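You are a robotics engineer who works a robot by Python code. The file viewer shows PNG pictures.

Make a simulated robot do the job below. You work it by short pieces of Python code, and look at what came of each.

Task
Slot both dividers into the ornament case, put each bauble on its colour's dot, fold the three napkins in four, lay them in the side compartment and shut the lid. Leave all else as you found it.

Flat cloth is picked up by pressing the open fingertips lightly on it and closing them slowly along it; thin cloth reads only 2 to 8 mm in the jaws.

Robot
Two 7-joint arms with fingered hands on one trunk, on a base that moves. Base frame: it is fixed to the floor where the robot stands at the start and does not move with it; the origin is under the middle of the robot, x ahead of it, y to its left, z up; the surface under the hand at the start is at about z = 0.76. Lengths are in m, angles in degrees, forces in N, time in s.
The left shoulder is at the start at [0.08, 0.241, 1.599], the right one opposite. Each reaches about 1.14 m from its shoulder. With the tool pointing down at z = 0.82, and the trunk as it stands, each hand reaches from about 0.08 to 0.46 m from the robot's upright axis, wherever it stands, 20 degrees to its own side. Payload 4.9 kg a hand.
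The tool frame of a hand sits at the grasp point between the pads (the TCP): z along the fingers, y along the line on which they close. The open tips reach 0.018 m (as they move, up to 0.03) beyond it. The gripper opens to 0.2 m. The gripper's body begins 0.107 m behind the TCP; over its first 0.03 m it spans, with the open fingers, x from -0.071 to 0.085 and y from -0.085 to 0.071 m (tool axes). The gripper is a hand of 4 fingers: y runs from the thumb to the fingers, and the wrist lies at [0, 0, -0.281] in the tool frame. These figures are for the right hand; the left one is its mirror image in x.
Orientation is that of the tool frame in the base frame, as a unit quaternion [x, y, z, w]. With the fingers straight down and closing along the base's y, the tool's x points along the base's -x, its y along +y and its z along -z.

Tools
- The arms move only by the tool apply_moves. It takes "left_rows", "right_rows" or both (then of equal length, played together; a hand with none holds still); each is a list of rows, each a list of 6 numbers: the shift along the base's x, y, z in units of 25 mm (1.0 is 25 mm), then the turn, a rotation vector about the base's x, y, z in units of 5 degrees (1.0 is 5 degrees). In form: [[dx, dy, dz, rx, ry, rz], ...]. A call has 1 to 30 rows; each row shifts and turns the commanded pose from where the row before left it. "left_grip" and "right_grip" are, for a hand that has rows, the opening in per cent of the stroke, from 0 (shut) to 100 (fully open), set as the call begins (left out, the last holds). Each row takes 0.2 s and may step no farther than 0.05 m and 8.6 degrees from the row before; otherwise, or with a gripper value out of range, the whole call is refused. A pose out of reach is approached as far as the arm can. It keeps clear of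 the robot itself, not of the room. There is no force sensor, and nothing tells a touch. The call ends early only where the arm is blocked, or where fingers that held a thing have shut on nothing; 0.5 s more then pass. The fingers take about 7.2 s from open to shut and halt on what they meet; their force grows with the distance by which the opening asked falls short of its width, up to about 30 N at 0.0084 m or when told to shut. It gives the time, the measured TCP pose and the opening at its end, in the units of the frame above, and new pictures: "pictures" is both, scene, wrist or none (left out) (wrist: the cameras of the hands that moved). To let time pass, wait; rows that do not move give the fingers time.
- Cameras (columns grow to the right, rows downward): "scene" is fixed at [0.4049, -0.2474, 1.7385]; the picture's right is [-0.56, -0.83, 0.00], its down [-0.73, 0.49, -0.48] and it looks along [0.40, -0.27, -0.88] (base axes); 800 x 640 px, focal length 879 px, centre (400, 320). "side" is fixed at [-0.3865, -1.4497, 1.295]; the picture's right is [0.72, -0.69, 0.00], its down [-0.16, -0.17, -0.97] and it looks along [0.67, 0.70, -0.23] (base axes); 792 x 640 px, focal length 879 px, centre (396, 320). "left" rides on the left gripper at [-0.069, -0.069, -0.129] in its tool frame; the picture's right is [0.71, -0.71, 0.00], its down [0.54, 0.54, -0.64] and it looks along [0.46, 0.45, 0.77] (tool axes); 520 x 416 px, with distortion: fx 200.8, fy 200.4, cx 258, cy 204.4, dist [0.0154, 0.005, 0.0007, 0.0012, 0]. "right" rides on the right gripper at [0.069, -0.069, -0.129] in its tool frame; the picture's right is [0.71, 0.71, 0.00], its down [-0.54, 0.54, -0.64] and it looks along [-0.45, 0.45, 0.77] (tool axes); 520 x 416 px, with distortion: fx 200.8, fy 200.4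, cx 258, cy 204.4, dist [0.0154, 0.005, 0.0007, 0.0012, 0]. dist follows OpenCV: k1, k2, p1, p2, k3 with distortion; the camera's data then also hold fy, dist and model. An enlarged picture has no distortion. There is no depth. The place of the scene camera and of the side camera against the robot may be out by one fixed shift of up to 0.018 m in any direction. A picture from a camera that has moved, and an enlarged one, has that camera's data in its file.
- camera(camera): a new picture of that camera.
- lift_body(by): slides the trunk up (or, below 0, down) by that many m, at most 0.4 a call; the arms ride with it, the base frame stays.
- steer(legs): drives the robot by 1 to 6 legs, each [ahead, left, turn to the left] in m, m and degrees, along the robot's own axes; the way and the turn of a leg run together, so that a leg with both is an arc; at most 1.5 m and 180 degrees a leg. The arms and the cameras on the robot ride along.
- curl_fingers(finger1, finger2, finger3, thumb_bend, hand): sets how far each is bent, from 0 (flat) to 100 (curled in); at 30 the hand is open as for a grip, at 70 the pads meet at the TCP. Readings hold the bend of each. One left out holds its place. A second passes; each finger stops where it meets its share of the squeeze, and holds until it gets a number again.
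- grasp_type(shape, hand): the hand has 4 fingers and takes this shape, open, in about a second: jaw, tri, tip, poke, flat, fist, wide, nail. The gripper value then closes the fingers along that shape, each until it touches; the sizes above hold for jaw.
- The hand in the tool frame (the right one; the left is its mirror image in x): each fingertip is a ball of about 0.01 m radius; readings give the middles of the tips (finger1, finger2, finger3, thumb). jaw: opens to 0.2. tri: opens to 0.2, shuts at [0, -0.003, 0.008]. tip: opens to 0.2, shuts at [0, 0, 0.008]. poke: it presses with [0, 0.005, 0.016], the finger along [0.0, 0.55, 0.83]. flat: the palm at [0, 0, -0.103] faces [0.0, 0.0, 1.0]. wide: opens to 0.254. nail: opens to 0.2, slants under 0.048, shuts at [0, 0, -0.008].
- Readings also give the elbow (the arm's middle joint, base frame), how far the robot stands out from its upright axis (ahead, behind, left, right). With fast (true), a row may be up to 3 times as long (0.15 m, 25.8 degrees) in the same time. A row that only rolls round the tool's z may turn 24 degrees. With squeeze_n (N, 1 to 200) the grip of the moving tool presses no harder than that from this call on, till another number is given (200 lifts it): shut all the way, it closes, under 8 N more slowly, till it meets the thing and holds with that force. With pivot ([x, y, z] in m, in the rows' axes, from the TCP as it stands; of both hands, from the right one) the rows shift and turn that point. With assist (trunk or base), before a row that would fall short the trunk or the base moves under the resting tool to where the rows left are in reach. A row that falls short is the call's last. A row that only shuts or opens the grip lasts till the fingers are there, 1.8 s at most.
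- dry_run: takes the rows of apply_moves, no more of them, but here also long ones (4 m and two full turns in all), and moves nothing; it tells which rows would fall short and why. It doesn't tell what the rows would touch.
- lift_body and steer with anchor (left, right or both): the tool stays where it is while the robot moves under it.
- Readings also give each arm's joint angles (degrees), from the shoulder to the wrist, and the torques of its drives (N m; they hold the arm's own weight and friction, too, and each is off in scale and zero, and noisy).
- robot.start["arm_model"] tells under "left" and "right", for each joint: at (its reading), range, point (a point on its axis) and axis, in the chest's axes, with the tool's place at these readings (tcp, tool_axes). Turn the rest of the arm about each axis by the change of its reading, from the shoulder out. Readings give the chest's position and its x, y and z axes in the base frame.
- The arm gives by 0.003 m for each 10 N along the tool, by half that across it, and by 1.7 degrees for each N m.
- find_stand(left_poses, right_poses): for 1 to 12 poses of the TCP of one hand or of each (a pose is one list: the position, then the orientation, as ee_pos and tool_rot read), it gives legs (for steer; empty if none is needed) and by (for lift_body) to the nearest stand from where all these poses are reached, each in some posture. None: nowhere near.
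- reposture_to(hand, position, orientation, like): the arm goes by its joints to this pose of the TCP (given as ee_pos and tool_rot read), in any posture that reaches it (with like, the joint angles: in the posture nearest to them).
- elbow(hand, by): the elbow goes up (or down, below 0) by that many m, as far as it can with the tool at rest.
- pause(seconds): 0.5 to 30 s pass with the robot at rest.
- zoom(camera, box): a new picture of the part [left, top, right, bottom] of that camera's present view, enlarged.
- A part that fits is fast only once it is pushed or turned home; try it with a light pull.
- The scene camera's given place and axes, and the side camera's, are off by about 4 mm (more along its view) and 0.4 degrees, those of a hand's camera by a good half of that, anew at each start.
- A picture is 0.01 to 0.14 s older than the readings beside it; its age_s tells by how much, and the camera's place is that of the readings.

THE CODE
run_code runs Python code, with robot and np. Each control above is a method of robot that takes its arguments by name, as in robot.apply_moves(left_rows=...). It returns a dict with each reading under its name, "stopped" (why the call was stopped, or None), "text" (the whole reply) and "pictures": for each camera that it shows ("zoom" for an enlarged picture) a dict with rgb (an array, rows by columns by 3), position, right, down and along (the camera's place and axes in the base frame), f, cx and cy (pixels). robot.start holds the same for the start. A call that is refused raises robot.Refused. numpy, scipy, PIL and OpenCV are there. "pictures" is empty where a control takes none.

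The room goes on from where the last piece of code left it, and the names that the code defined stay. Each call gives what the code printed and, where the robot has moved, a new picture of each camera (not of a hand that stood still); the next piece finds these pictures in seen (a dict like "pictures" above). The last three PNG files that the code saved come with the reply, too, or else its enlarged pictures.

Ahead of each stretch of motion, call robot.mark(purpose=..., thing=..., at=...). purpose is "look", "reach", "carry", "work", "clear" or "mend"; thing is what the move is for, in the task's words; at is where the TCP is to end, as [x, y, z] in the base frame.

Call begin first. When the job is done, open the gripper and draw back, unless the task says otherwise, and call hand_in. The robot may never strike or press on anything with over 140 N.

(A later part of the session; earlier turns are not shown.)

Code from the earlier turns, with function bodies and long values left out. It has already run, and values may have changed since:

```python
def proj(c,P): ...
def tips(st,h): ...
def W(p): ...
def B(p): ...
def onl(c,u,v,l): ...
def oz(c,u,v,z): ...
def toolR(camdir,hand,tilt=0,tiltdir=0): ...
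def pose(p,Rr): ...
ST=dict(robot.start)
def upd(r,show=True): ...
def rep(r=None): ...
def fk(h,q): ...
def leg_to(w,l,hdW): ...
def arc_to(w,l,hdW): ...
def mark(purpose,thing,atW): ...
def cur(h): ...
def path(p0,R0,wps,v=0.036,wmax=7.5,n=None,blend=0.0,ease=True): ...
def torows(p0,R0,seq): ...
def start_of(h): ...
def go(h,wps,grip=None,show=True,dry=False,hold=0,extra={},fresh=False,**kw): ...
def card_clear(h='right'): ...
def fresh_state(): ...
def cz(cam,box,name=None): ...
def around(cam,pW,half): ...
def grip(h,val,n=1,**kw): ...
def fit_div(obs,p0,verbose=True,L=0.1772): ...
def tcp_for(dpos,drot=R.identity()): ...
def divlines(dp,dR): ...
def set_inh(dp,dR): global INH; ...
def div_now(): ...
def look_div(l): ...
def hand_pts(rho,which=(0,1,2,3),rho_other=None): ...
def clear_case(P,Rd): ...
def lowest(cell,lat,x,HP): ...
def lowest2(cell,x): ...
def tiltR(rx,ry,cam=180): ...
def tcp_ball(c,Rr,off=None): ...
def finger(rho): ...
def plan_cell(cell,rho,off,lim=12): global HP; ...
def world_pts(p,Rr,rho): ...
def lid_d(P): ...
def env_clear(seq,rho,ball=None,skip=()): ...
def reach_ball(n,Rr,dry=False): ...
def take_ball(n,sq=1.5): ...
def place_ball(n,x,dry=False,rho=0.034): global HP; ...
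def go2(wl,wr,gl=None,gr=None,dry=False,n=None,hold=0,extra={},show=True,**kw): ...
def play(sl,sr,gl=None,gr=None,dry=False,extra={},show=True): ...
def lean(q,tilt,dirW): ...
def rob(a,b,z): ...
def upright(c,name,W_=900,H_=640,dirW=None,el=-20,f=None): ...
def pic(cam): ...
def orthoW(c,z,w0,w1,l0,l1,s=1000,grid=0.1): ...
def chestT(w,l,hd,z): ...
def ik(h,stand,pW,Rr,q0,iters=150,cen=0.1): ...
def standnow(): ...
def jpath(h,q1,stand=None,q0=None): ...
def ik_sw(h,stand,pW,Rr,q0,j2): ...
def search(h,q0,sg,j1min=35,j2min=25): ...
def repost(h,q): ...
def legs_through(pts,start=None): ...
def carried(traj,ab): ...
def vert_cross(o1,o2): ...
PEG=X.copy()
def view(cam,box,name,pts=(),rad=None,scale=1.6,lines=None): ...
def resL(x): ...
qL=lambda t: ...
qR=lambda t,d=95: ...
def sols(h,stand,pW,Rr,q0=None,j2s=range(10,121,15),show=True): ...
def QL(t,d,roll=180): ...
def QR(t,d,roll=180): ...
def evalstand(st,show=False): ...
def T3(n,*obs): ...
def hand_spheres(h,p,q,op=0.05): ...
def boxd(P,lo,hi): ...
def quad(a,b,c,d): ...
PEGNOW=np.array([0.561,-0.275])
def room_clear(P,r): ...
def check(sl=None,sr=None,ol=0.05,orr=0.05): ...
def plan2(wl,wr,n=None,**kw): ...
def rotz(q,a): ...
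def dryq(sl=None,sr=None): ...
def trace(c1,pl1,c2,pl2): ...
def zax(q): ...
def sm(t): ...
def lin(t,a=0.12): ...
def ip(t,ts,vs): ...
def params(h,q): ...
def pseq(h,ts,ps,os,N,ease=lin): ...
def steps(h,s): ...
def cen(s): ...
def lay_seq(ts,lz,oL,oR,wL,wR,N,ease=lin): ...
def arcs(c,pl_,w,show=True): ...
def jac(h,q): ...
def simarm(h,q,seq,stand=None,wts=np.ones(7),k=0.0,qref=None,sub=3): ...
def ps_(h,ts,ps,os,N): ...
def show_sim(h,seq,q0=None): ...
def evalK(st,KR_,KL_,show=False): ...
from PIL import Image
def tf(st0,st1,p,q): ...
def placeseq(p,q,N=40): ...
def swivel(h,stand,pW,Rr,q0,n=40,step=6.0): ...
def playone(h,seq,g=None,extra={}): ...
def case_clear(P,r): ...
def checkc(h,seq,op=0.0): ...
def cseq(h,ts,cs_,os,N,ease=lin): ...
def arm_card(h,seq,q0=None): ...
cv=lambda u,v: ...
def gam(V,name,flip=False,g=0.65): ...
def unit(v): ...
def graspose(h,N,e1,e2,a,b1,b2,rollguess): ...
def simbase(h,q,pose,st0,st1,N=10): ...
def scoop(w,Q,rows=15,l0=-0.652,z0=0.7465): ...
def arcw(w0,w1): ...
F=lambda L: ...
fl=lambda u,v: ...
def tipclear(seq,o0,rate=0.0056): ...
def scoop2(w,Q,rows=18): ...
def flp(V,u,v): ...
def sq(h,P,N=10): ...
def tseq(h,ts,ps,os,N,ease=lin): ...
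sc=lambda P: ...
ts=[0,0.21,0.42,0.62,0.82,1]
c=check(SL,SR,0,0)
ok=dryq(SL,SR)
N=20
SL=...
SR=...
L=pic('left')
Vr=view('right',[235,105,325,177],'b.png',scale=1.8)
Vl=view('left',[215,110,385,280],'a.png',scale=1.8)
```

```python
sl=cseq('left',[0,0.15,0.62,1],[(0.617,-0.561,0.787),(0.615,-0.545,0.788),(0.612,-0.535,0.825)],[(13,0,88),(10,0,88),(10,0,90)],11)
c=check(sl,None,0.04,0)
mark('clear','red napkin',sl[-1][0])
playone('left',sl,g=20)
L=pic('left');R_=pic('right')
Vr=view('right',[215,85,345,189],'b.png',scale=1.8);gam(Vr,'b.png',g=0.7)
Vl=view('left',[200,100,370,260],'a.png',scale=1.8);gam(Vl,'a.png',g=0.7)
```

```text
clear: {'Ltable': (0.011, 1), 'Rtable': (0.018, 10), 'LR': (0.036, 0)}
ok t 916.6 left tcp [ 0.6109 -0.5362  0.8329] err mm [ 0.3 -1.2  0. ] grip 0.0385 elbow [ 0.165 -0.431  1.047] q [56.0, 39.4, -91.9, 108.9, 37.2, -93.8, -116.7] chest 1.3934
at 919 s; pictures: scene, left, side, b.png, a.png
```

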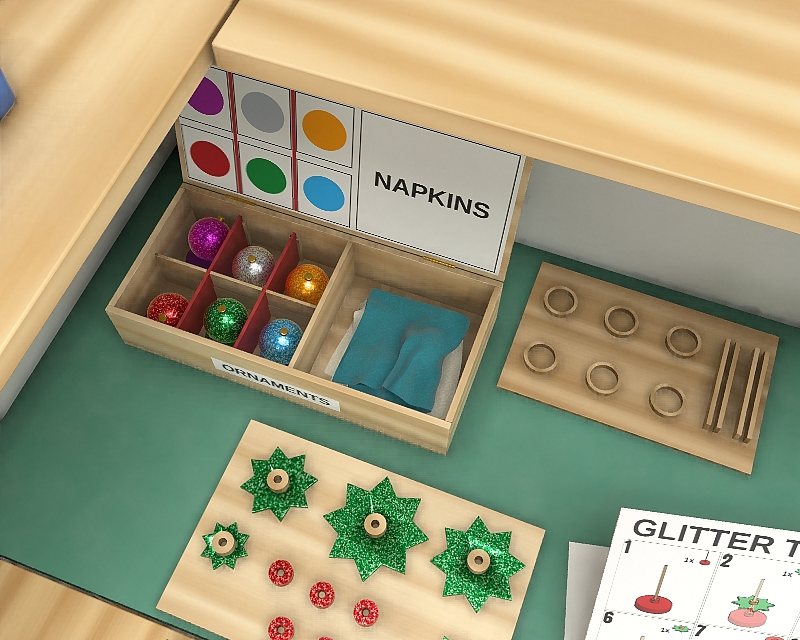

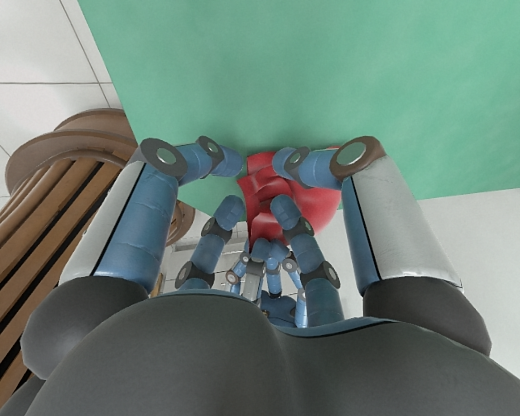

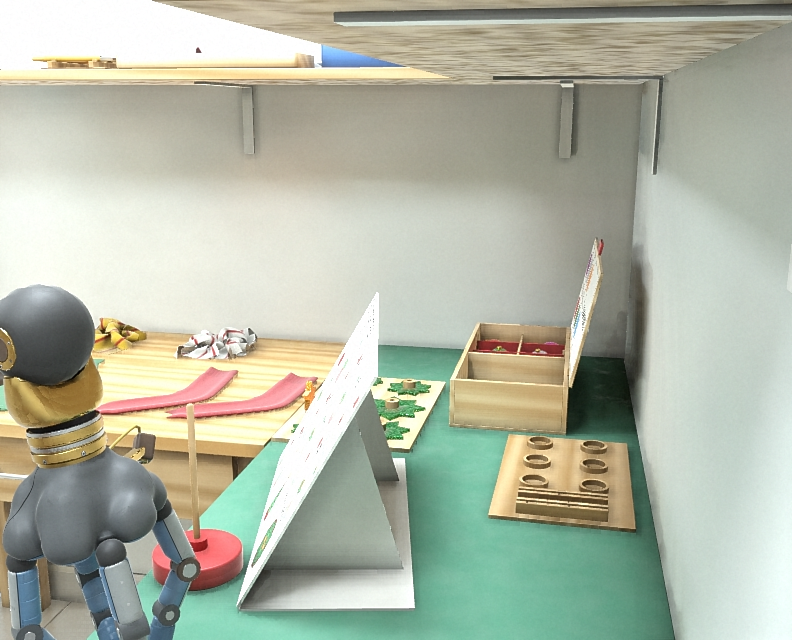

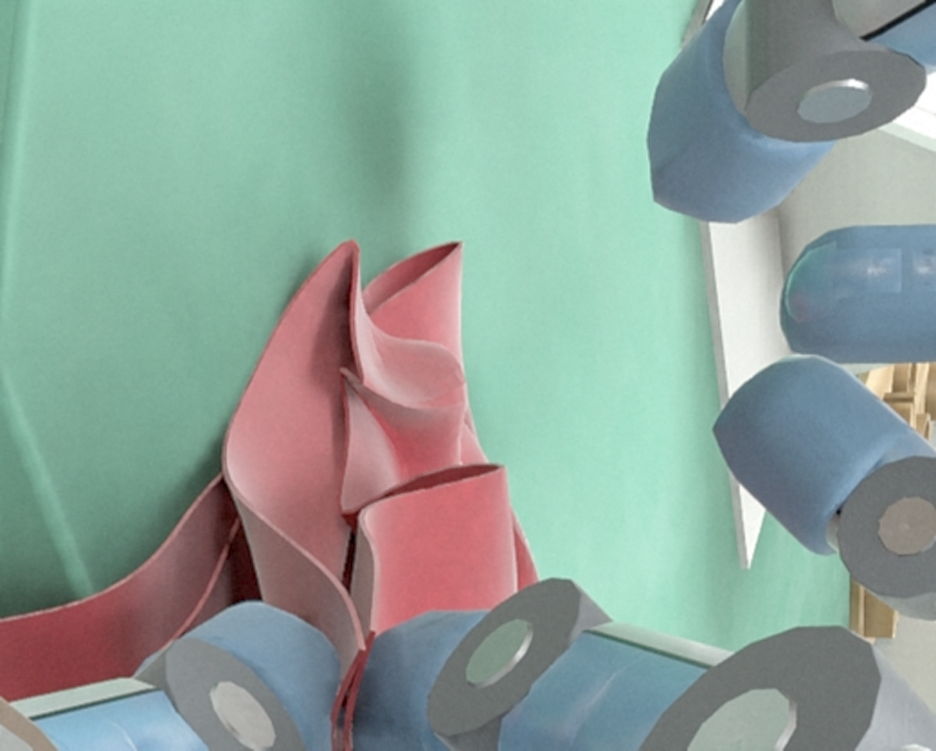

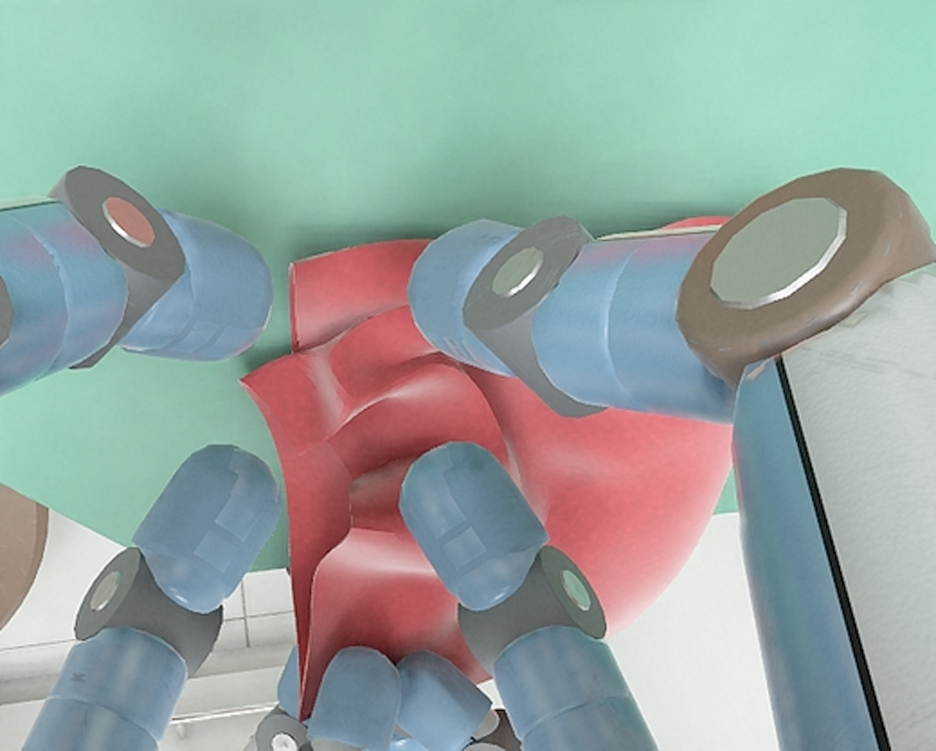

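```python
print(PEG,PEGNOW)
N=22
sr=cseq('right',[0,0.17,0.3,0.45,0.75,1],[(0.623,-0.652,0.799),(0.624,-0.685,0.807),(0.632,-0.735,0.812),(0.662,-0.735,0.76),(0.667,-0.70,0.749)],[(65,87,78),(68,87,79),(74,87,82),(88,88,89),(90,88,90)],N)
sl=tseq('left',[0,0.45,0.8,1],[(0.585,-0.46,0.96),(0.563,-0.33,1.003),(0.561,-0.275,1.0)],[(8,0,95),(3,0,100),(0.01,0,100)],N)
print(steps('left',sl),steps('right',sr));c=check(sl,sr,0.048,0.03);show_sim('left',sl);arm_card('left',sl);ok=dryq(sl,sr)
s3=[(np.array(p),QL(0.01,0,100)) for p in[(0.561,-0.275,0.97),(0.561,-0.275,0.94),(0.561,-0.33,0.952),(0.575,-0.42,0.952),(0.62,-0.45,0.952),(0.665,-0.463,0.952),(0.665,-0.463,0.939),(0.665,-0.463,1.0)]]
show_sim('left',sl+s3)
```

```text
[ 0.6653 -0.4633  0.9631] [ 0.561 -0.275]
(np.float64(0.023), np.float64(1.2)) (np.float64(0.022), np.float64(3.3))
clear: {'Ltable': (0.053, 0), 'Lpeg': (0.024, 18), 'Rtable': (0.013, 0), 'LR': (0.065, 0)}
left end [  57.   58.  -71.   94.   58. -109. -127.] elbow [ 0.16 -0.32  1.17] min margin [ 49.  66.  56.  33. 106.   5.  45.] J2 range 40.0 58.0
arm-card 0.267 arm-shelf 0.143
22 every row is in reach
left end [  38.   56.  -70.   97.   56. -111. -107.] elbow [ 0.28 -0.38  1.15] min margin [ 49.  66.  56.  33. 106.   4.  43.] J2 range 40.0 58.0
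at 923 s; pictures: scene, side
```

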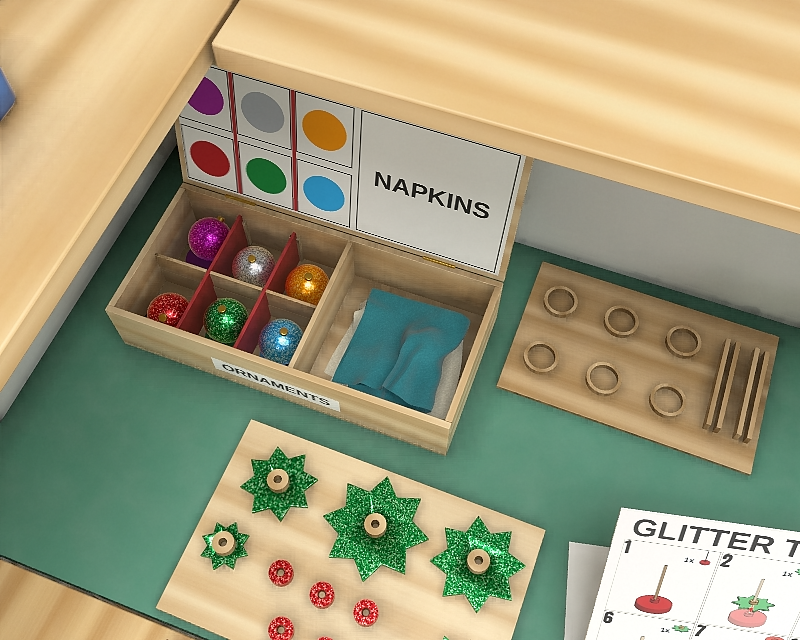

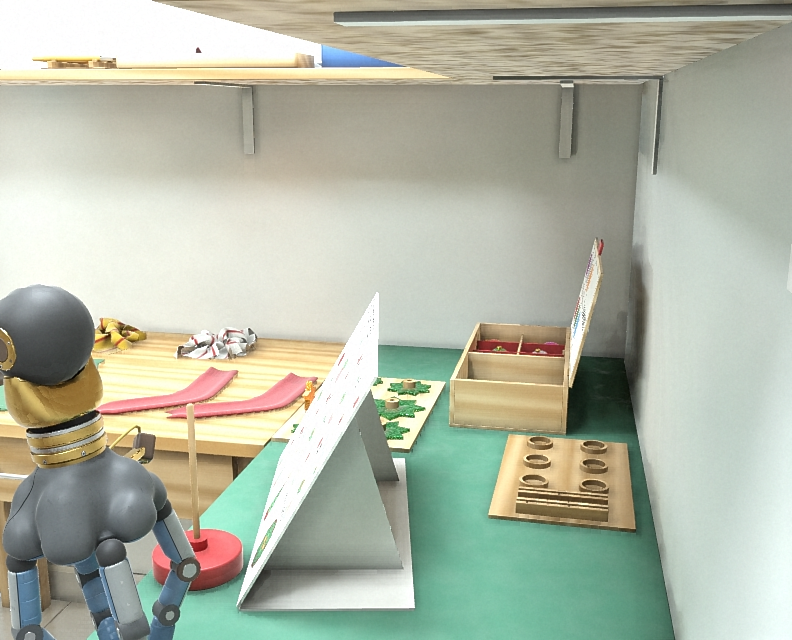

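```python
mark('clear','red napkin',sr[9][0])
play(sl[:10],sr[:10],gl=23,gr=14)
L=pic('left');R_=pic('right')
Vr=view('right',[175,55,355,215],'b.png',scale=1.8);gam(Vr,'b.png',g=0.7)
u=proj(L,B(np.array([0.665,-0.60,0.77]))).ravel();print(u)
Vl=view('left',[int(u[0]-65),int(u[1]-52),int(u[0]+65),int(u[1]+52)],'a.png',scale=1.8);gam(Vl,'a.png',g=0.7)
```

```text
ok t 926.3 chest 1.3932
  left tcp [ 0.5854 -0.4608  0.9594] err mm [ 0.3 -0.4 -0.3] rot 0.0 grip 0.044 elbow [ 0.16  -0.352  1.127] q [57.8, 53.0, -84.5, 115.0, 54.1, -101.3, -109.8]
  right tcp [ 0.6328 -0.7433  0.8139] err mm [ 1.3 -0.6 -0.3] rot 0.2 grip 0.0283 elbow [ 0.248 -1.192  0.956] q [-4.6, -18.1, 7.7, 104.8, 76.2, -61.6, -32.0]
[279.4452 189.1912]
at 926 s; pictures: scene, right, left, side, b.png, a.png
```

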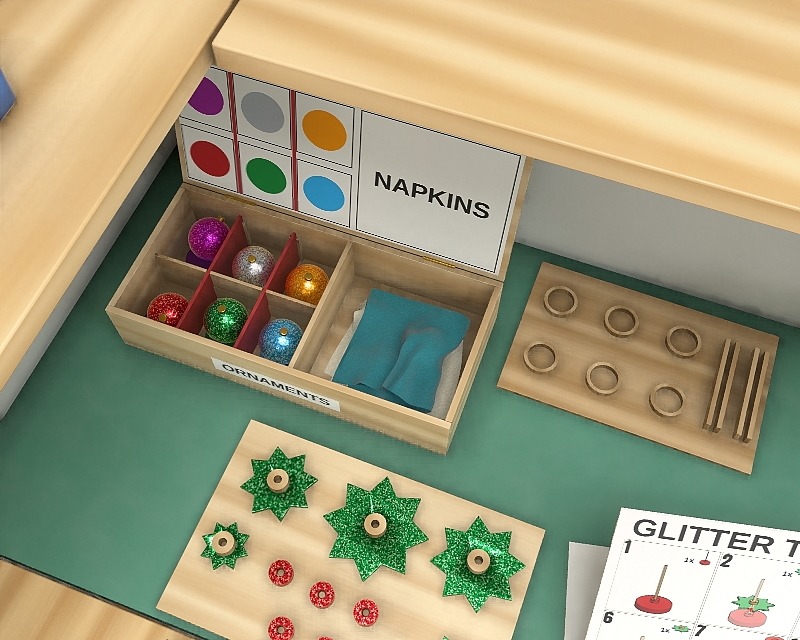

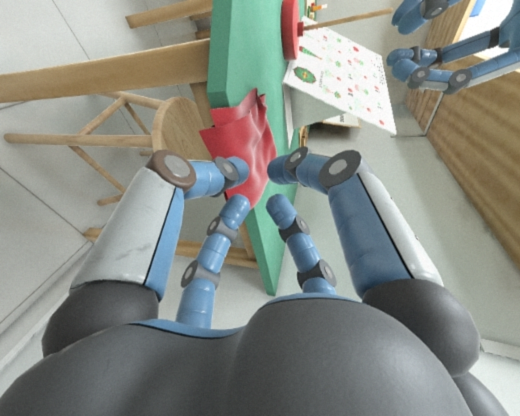

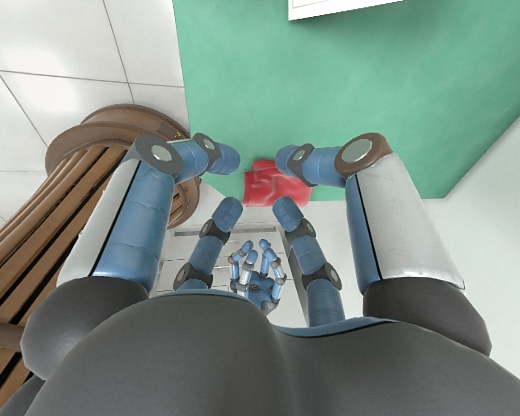

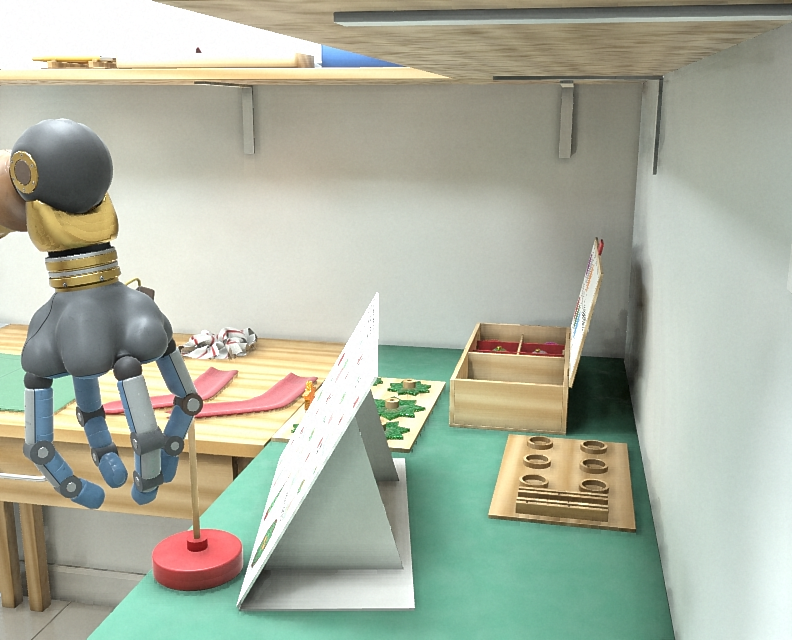

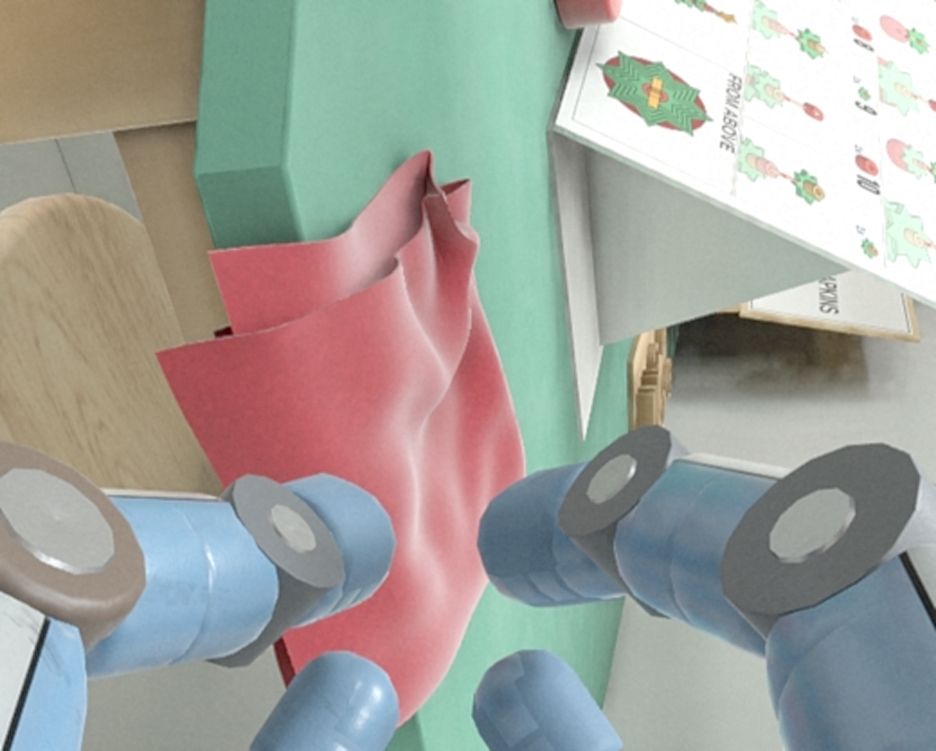

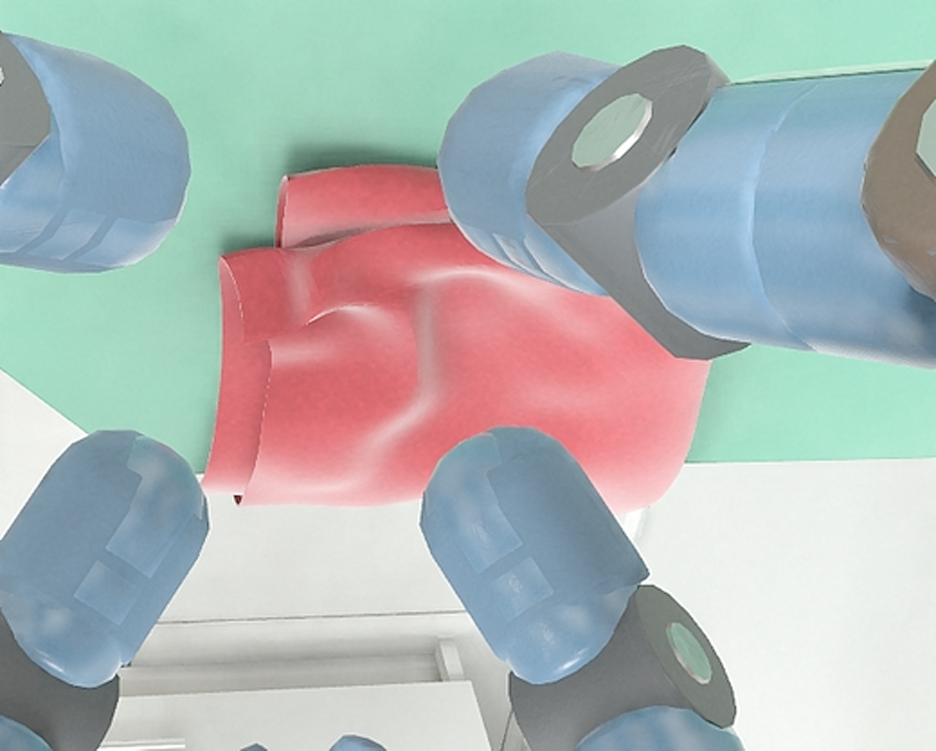

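```python
T3('top fold corner',(Vl,219,257),(Vr,429,151));T3('bottom fold corner',(Vl,284,177),(Vr,470,180))
T3('outer hem corner',(Vl,241,503),(Vr,157,352))
for z in(0.73,0.74):print('inner hem',oz(Vr,208,252,z).round(3),'outer',oz(Vr,157,352,z).round(3),'bottom',oz(Vr,215,331,z).round(3))
for l in(-0.655,-0.665,-0.675):print(l,'inner hem',onl(Vr,208,252,l).round(3),'outer',onl(Vr,157,352,l).round(3),'bottom',onl(Vr,215,331,l).round(3))
Image.fromarray(orthoW(L,0.768,0.55,0.80,-0.70,-0.47,s=3000,grid=0.05)).save('c.png')
```

```text
top fold corner [ 0.5957 -0.5635  0.7683] [2.8 2.8] d from L 0.217 R 0.189
bottom fold corner [ 0.6105 -0.5386  0.7723] [3.2 3.2] d from L 0.204 R 0.21
outer hem corner [ 0.607  -0.6759  0.7346] [0.6 0.6] d from L 0.312 R 0.107
inner hem [ 0.599 -0.634  0.73 ] outer [ 0.609 -0.67   0.73 ] bottom [ 0.616 -0.642  0.73 ]
inner hem [ 0.594 -0.651  0.74 ] outer [ 0.603 -0.684  0.74 ] bottom [ 0.609 -0.659  0.74 ]
-0.655 inner hem [ 0.593 -0.655  0.742] outer [ 0.615 -0.655  0.72 ] bottom [ 0.611 -0.655  0.738]
-0.665 inner hem [ 0.59  -0.665  0.748] outer [ 0.611 -0.665  0.727] bottom [ 0.607 -0.665  0.744]
-0.675 inner hem [ 0.586 -0.675  0.754] outer [ 0.607 -0.675  0.734] bottom [ 0.603 -0.675  0.75 ]
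at 926 s; pictures: c.png
```

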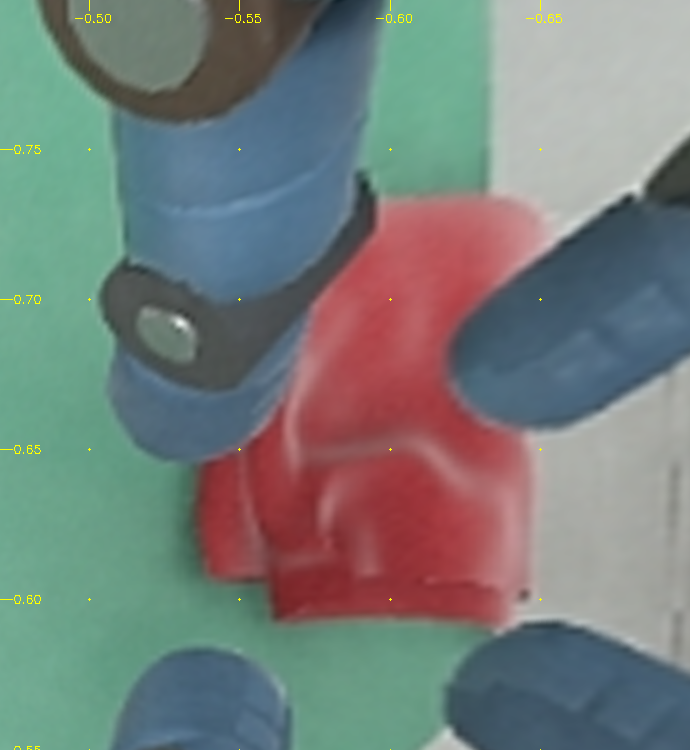

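```python
mark('reach','tree stand',(0.561,-0.275,0.94))
play(sl[10:],sr[10:],gr=45)
L=pic('left');R_=pic('right')
V5=view('right',[170,60,350,229],'b.png',scale=1.8);gam(V5,'b.png',g=0.7)
Vl=view('left',[180,100,340,228],'a.png',scale=1.8,pts=[np.array([0.561,-0.275,0.963])]);
Vs2=view('side',[110,300,290,440],'c.png',scale=1.0,pts=[np.array([0.561,-0.275,0.963])])
```

```text
ok t 929.2 chest 1.3934
  left tcp [ 0.5608 -0.2754  0.9993] err mm [-0.2 -0.4 -0.7] rot 0.0 grip 0.044 elbow [ 0.147 -0.294  1.23 ] q [60.1, 67.8, -81.9, 95.5, 68.1, -99.4, -121.8]
  right tcp [ 0.6671 -0.7084  0.749 ] err mm [ 0.4 -0.5 -0. ] rot 0.3 grip 0.0895 elbow [ 0.321 -1.142  0.945] q [-2.3, -6.7, 6.4, 74.6, 101.4, -65.7, -69.3]
at 929 s; pictures: scene, right, left, side, b.png, a.png, c.png
```

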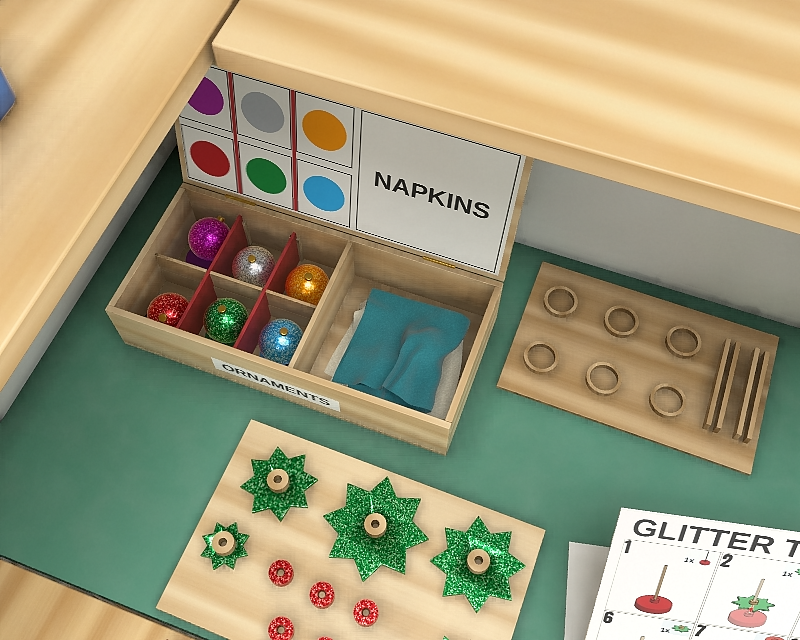

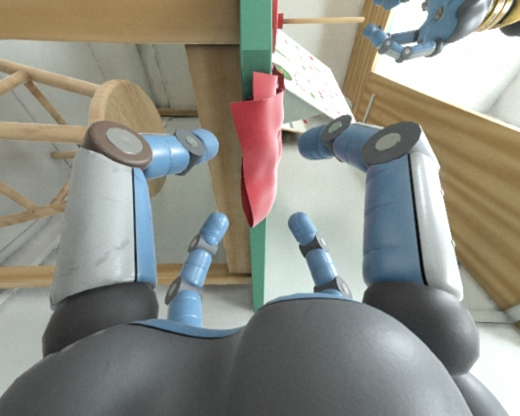

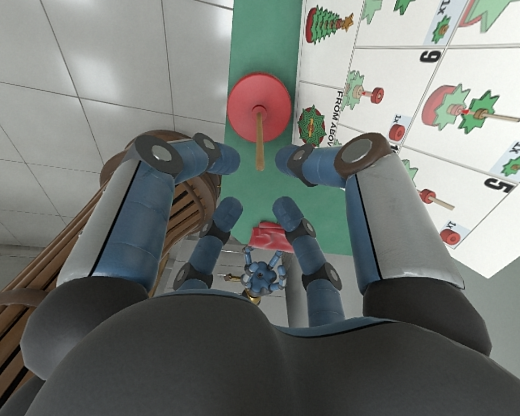

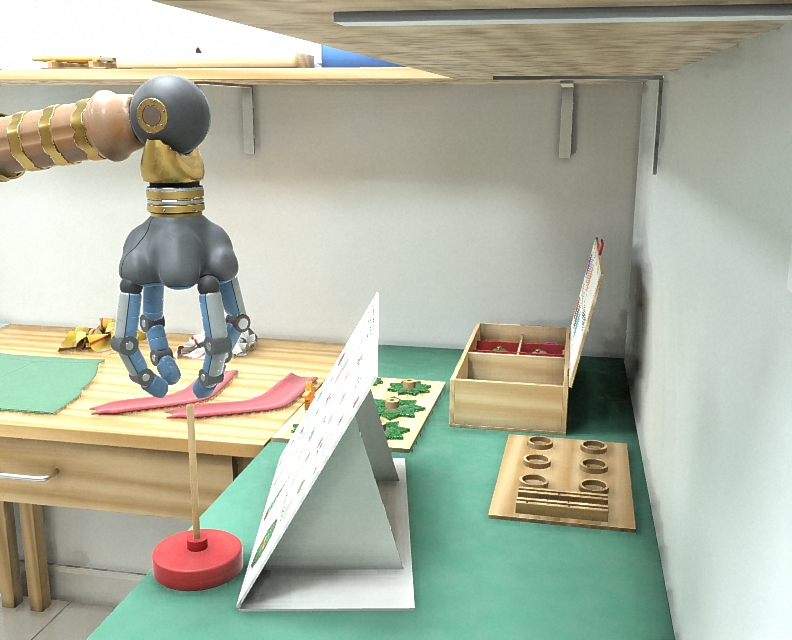

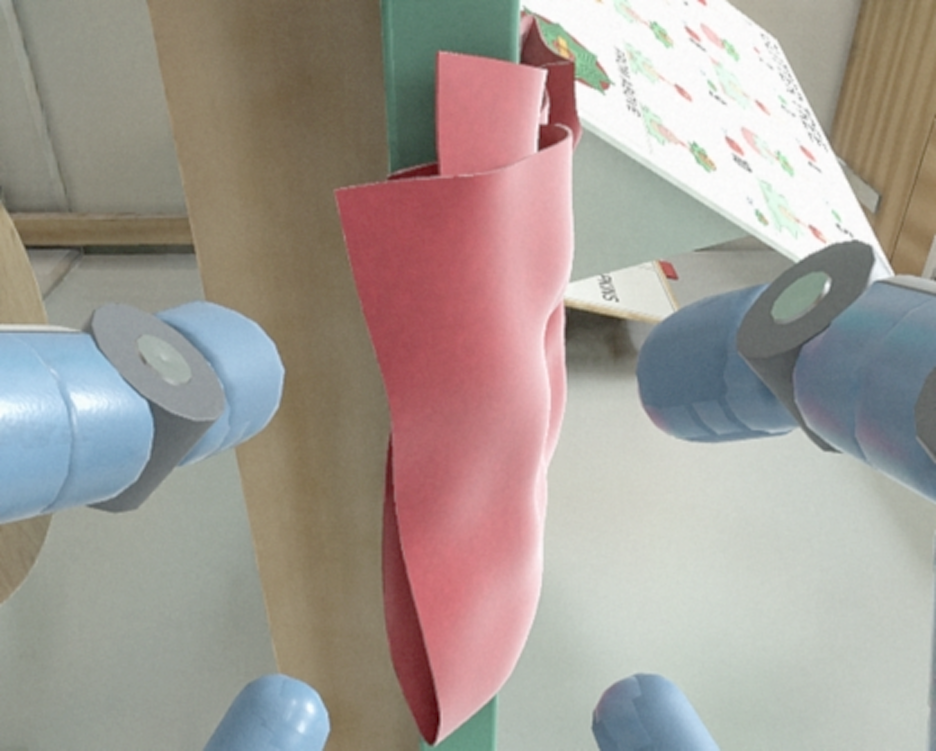

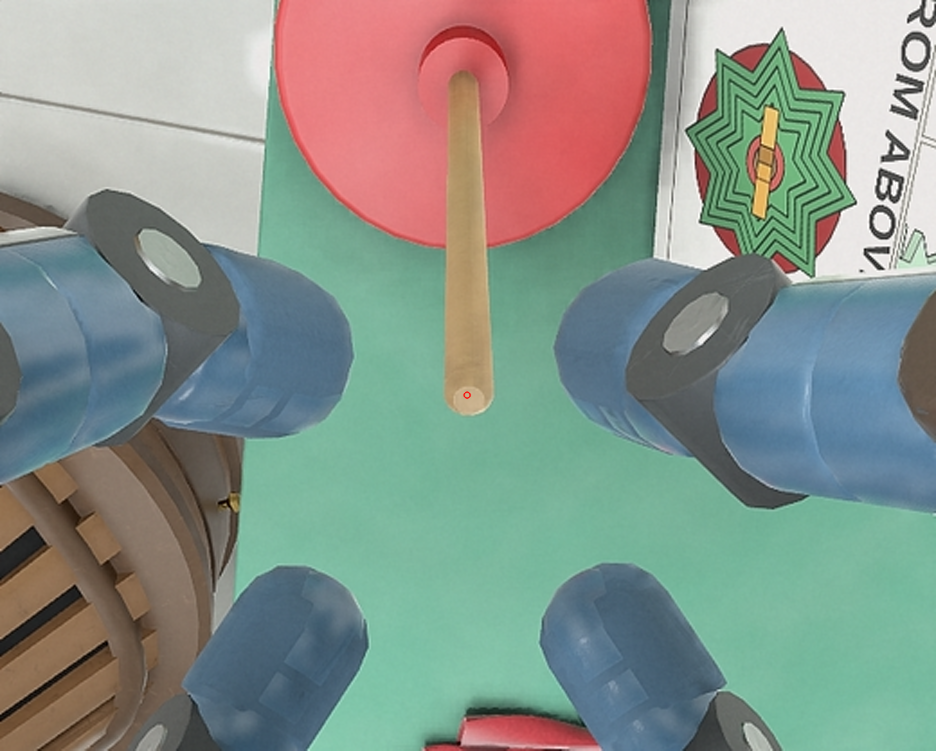

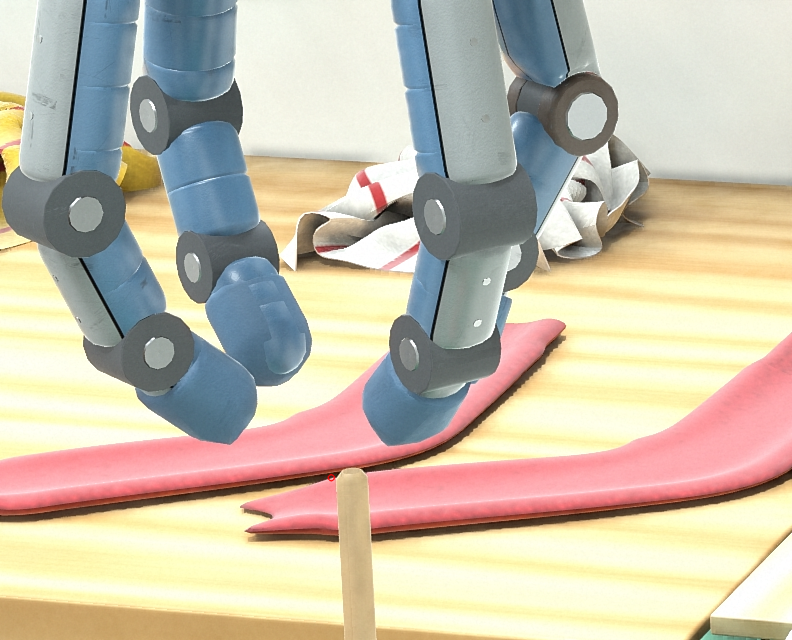

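```python
Qv=QL(0.01,0,100)
pl=start_of('left')[0];p1=np.array([0.5612,-0.2752,0.94])
playone('left',[(pl+(p1-pl)*k,Qv) for k in(0.3,0.62,0.88,1)])
grip('left',0,n=8,squeeze_n=200)
Vl=view('left',[200,120,320,216],'a.png',scale=1.8)
s3=tseq('left',[0,0.14,0.34,0.6,0.8,1],[(0.561,-0.277,0.952),(0.561,-0.33,0.953),(0.577,-0.42,0.953),(0.62,-0.452,0.953),(0.6653,-0.4633,0.951)],[(0.01,0,100)]*5,18)
print(steps('left',s3));check(s3,None,0.008,0.09);ok=dryq(s3,None)
```

```text
ok t 930.4 left tcp [ 0.5615 -0.2758  0.9394] err mm [ 0.3 -0.6 -0.6] grip 0.044 elbow [ 0.144 -0.305  1.205] q [60.4, 64.6, -85.8, 92.8, 64.5, -94.9, -123.4] chest 1.3935
None t 934.6 tcp [ 0.5617 -0.2765  0.9396] grip 0.0037 [70.0, 71.0, 70.0, 68.0] [[-0.0104, 0.0004, 0.0086], [0.0001, 0.0074, 0.0075], [0.0103, 0.0004, 0.0071], [0.0004, -0.0134, 0.0078]]
(np.float64(0.025), np.float64(0.0))
clear: {'Lshelf': (0.072, 17), 'Lpeg': (-0.005, 3), 'Rtable': (0.051, 17)}
18 every row is in reach
at 935 s; pictures: scene, left, side, a.png
```

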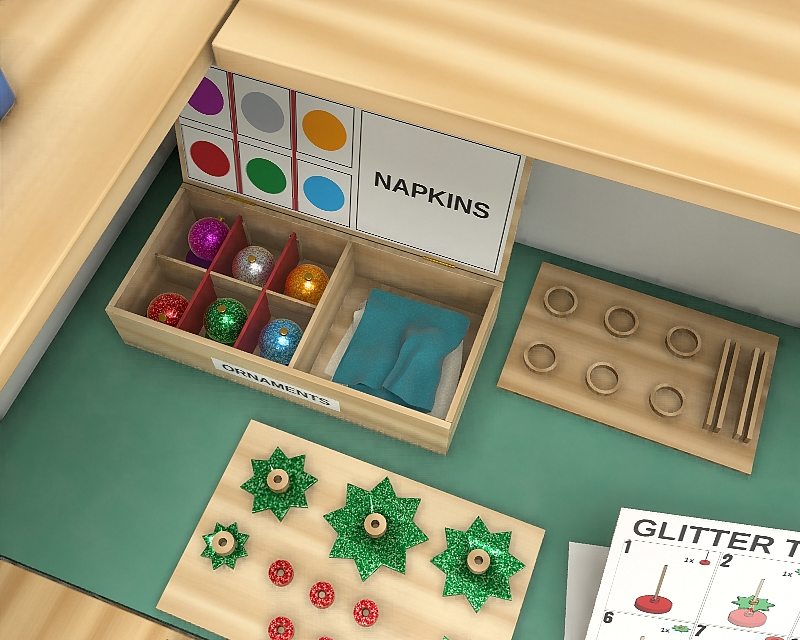

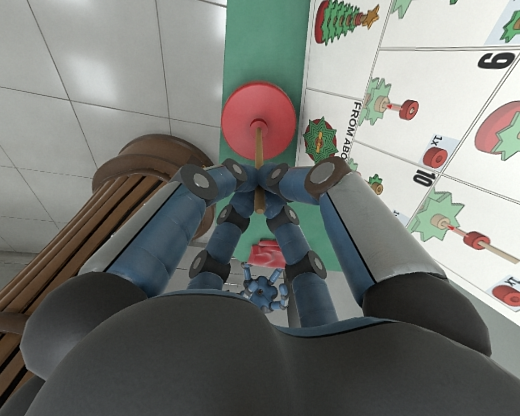

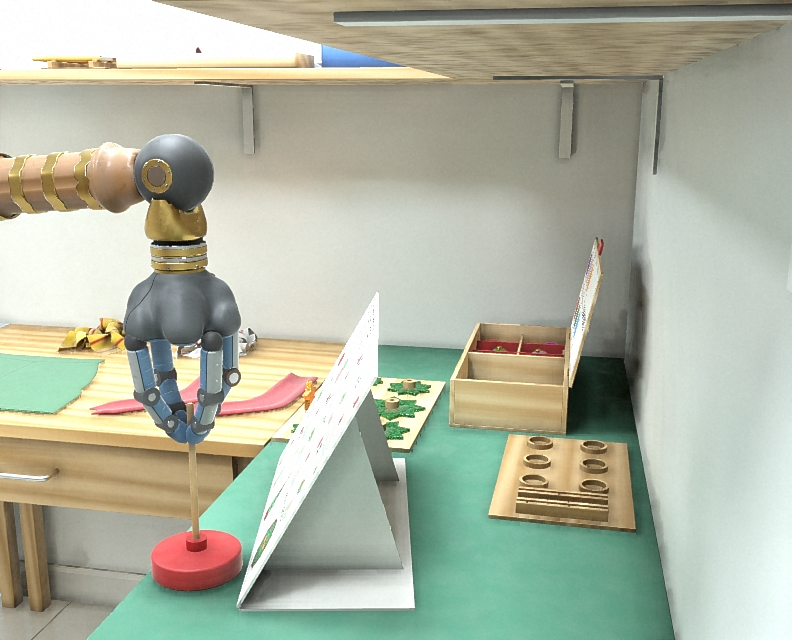

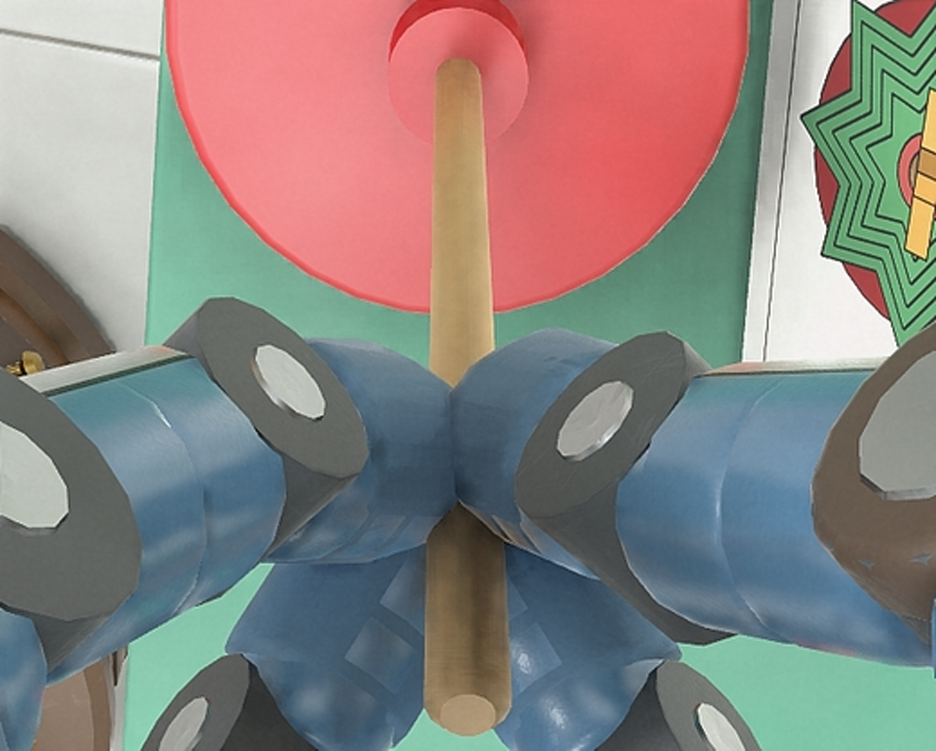

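```python
p_end=np.array([0.6653,-0.4633,0.9395])
s3=s3+[(s3[-1][0]+(p_end-s3[-1][0])*k,Qv) for k in(0.2,0.55,0.85,1,1)]
mark('carry','tree stand',p_end)
playone('left',s3)
L=pic('left')
Image.fromarray(orthoW(L,0.785,0.55,0.80,-0.70,-0.35,s=2200,grid=0.05)).save('c.png')
Vs2=view('side',[100,400,340,640],'b.png',scale=1.0)
```

```text
ok t 940.0 left tcp [ 0.6653 -0.4642  0.9396] err mm [-0.  -0.9  0.1] grip 0.0043 elbow [ 0.266 -0.347  1.188] q [42.2, 62.2, -84.6, 96.1, 62.3, -97.6, -103.1] chest 1.3928
at 940 s; pictures: scene, left, side, c.png, b.png
```

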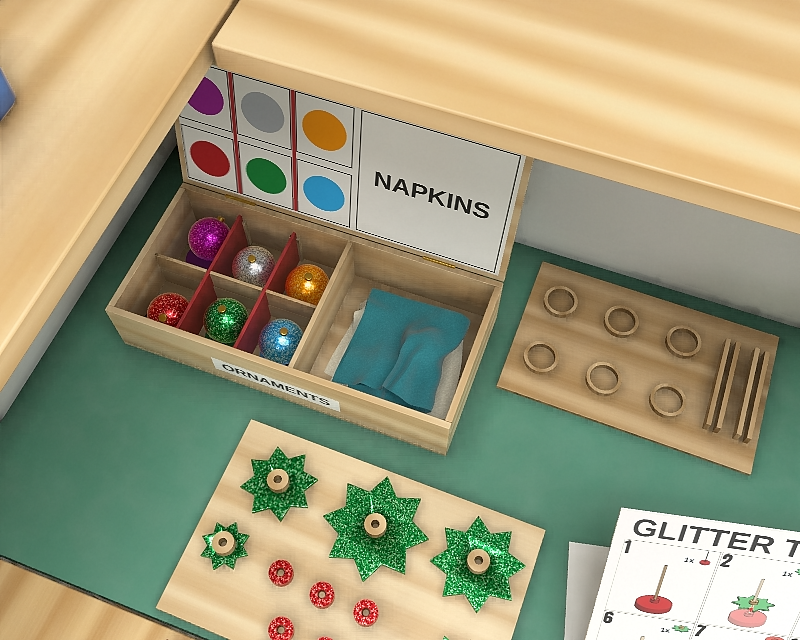

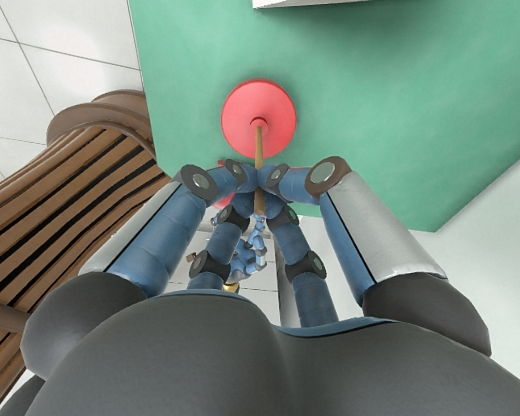

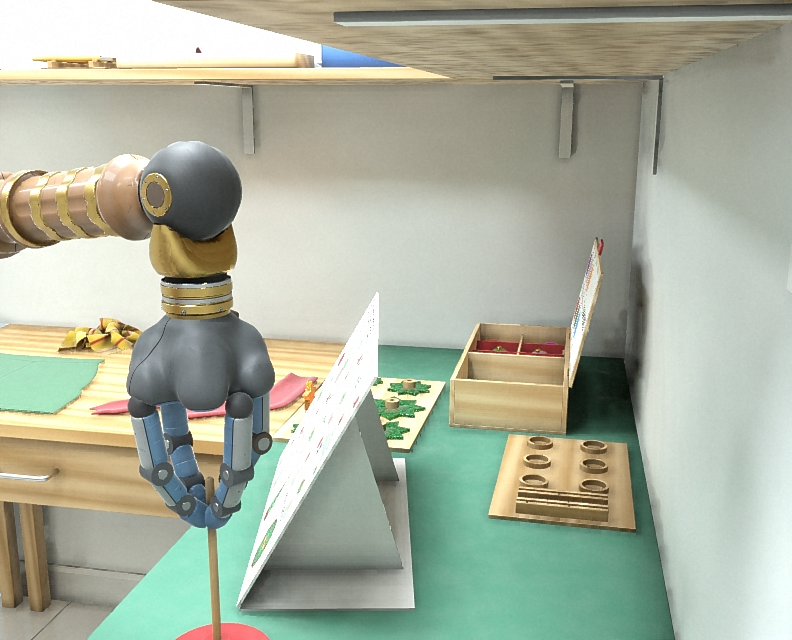

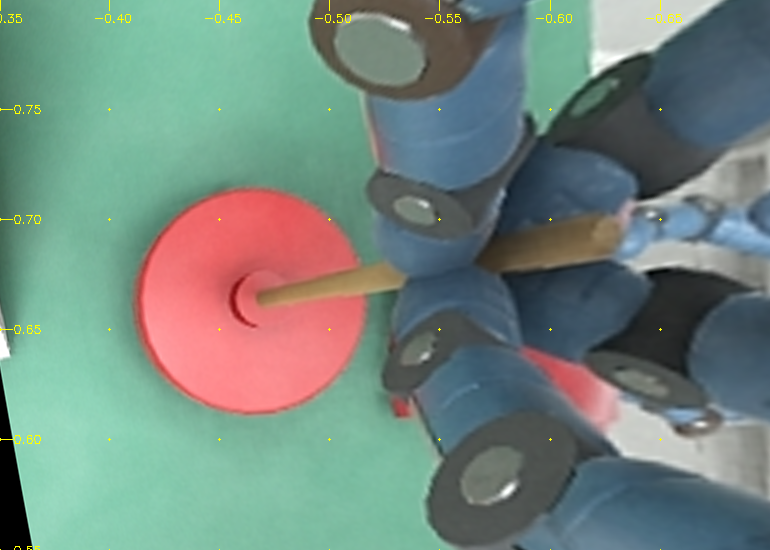

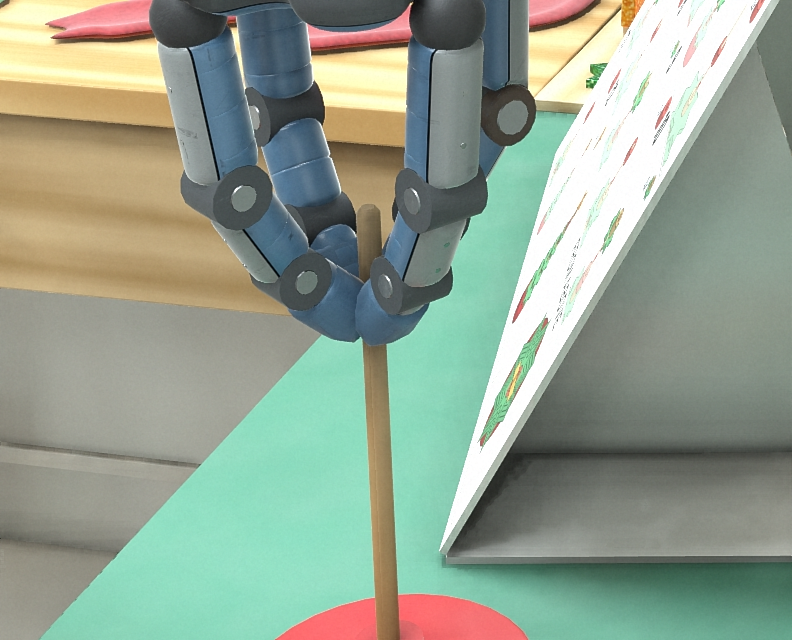

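```python
PEGNOW=np.array([0.6653,-0.4633])
Qp=QR(90,88,90);w=0.668
pl=start_of('left')[0];pr_=start_of('right')[0];p0=np.array([w,-0.656,0.7485])
zs=[0.9395,0.9395,0.9405,0.946,0.958,0.975,0.992,1.004]
sl=[(np.array([pl[0],pl[1],z]),Qv) for z in zs]
sr=[(pr_+(p0-pr_)*k,Qp) for k in(0.05,0.15,0.3,0.5,0.7,0.87,0.97,1)]
mark('clear','tree stand',sl[-1][0])
play(sl,sr,gl=20)
V5=view('right',[170,85,350,229],'b.png',scale=1.8);gam(V5,'b.png',g=0.7)
N=17
ts=np.array([0,1.7,5.7,9.4,14.7,17])/17
ps=[p0,(w,-0.656,0.748),(w,-0.658,0.7505),(w,-0.6645,0.7535),(w,-0.668,0.761),(w,-0.668,0.763)]
s2=[(ip(i/N,ts,ps),Qp) for i in range(1,N+1)]
print(tipclear(s2,0.0895))
ptl=rob(0.50,0.22,0.87)
sl=tseq('left',[0,0.4,1],[(0.585,-0.475,1.0),ptl],[(10,5,100),(32,10,100)],N)
print(ptl,steps('left',sl));check(sl,s2,0.04,0.03);show_sim('left',sl);dryq(sl,s2)
```

```text
ok t 942.0 chest 1.3922
  left tcp [ 0.6651 -0.4643  1.0037] err mm [-0.2 -1.  -0.3] rot 0.3 grip 0.0393 elbow [ 0.274 -0.332  1.225] q [41.8, 67.3, -82.0, 98.9, 68.0, -100.8, -100.3]
  right tcp [ 0.6689 -0.6566  0.7481] err mm [ 0.9 -0.6 -0.4] rot 0.3 grip 0.0895 elbow [ 0.34  -1.126  0.943] q [-4.6, -3.5, 2.5, 71.5, 103.7, -60.0, -70.7]
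[(0.084, 0.0163, 0.0155), (0.078, 0.0145, 0.0136), (0.073, 0.0123, 0.0121), (0.067, 0.0099, 0.011), (0.061, 0.0075, 0.0102), (0.056, 0.0055, 0.0094), (0.05, 0.0044, 0.0091), (0.045, 0.0043, 0.0094), (0.039, 0.0048, 0.0098), (0.033, 0.0052, 0.01), (0.028, 0.006, 0.0103), (0.022, 0.0069, 0.0108), (0.017, 0.0075, 0.0111), (0.011, 0.0079, 0.0111), (0.005, 0.008, 0.0107), (0.002, 0.008, 0.0106), (0.002, 0.008, 0.011)]
[ 0.4722 -0.5247  0.87  ] (np.float64(0.026), np.float64(2.8))
clear: {'Lshelf': (0.048, 0), 'Lpeg': (0.025, 2), 'Rtable': (-0.005, 0)}
left end [  95.   52. -128.  136.   20.  -70.  -90.] elbow [-0.07 -0.41  1.09] min margin [12. 57. 19. 11. 96. 15. 71.] J2 range 52.0 67.0
17 every row is in reach
at 942 s; pictures: scene, right, left, side, b.png
```

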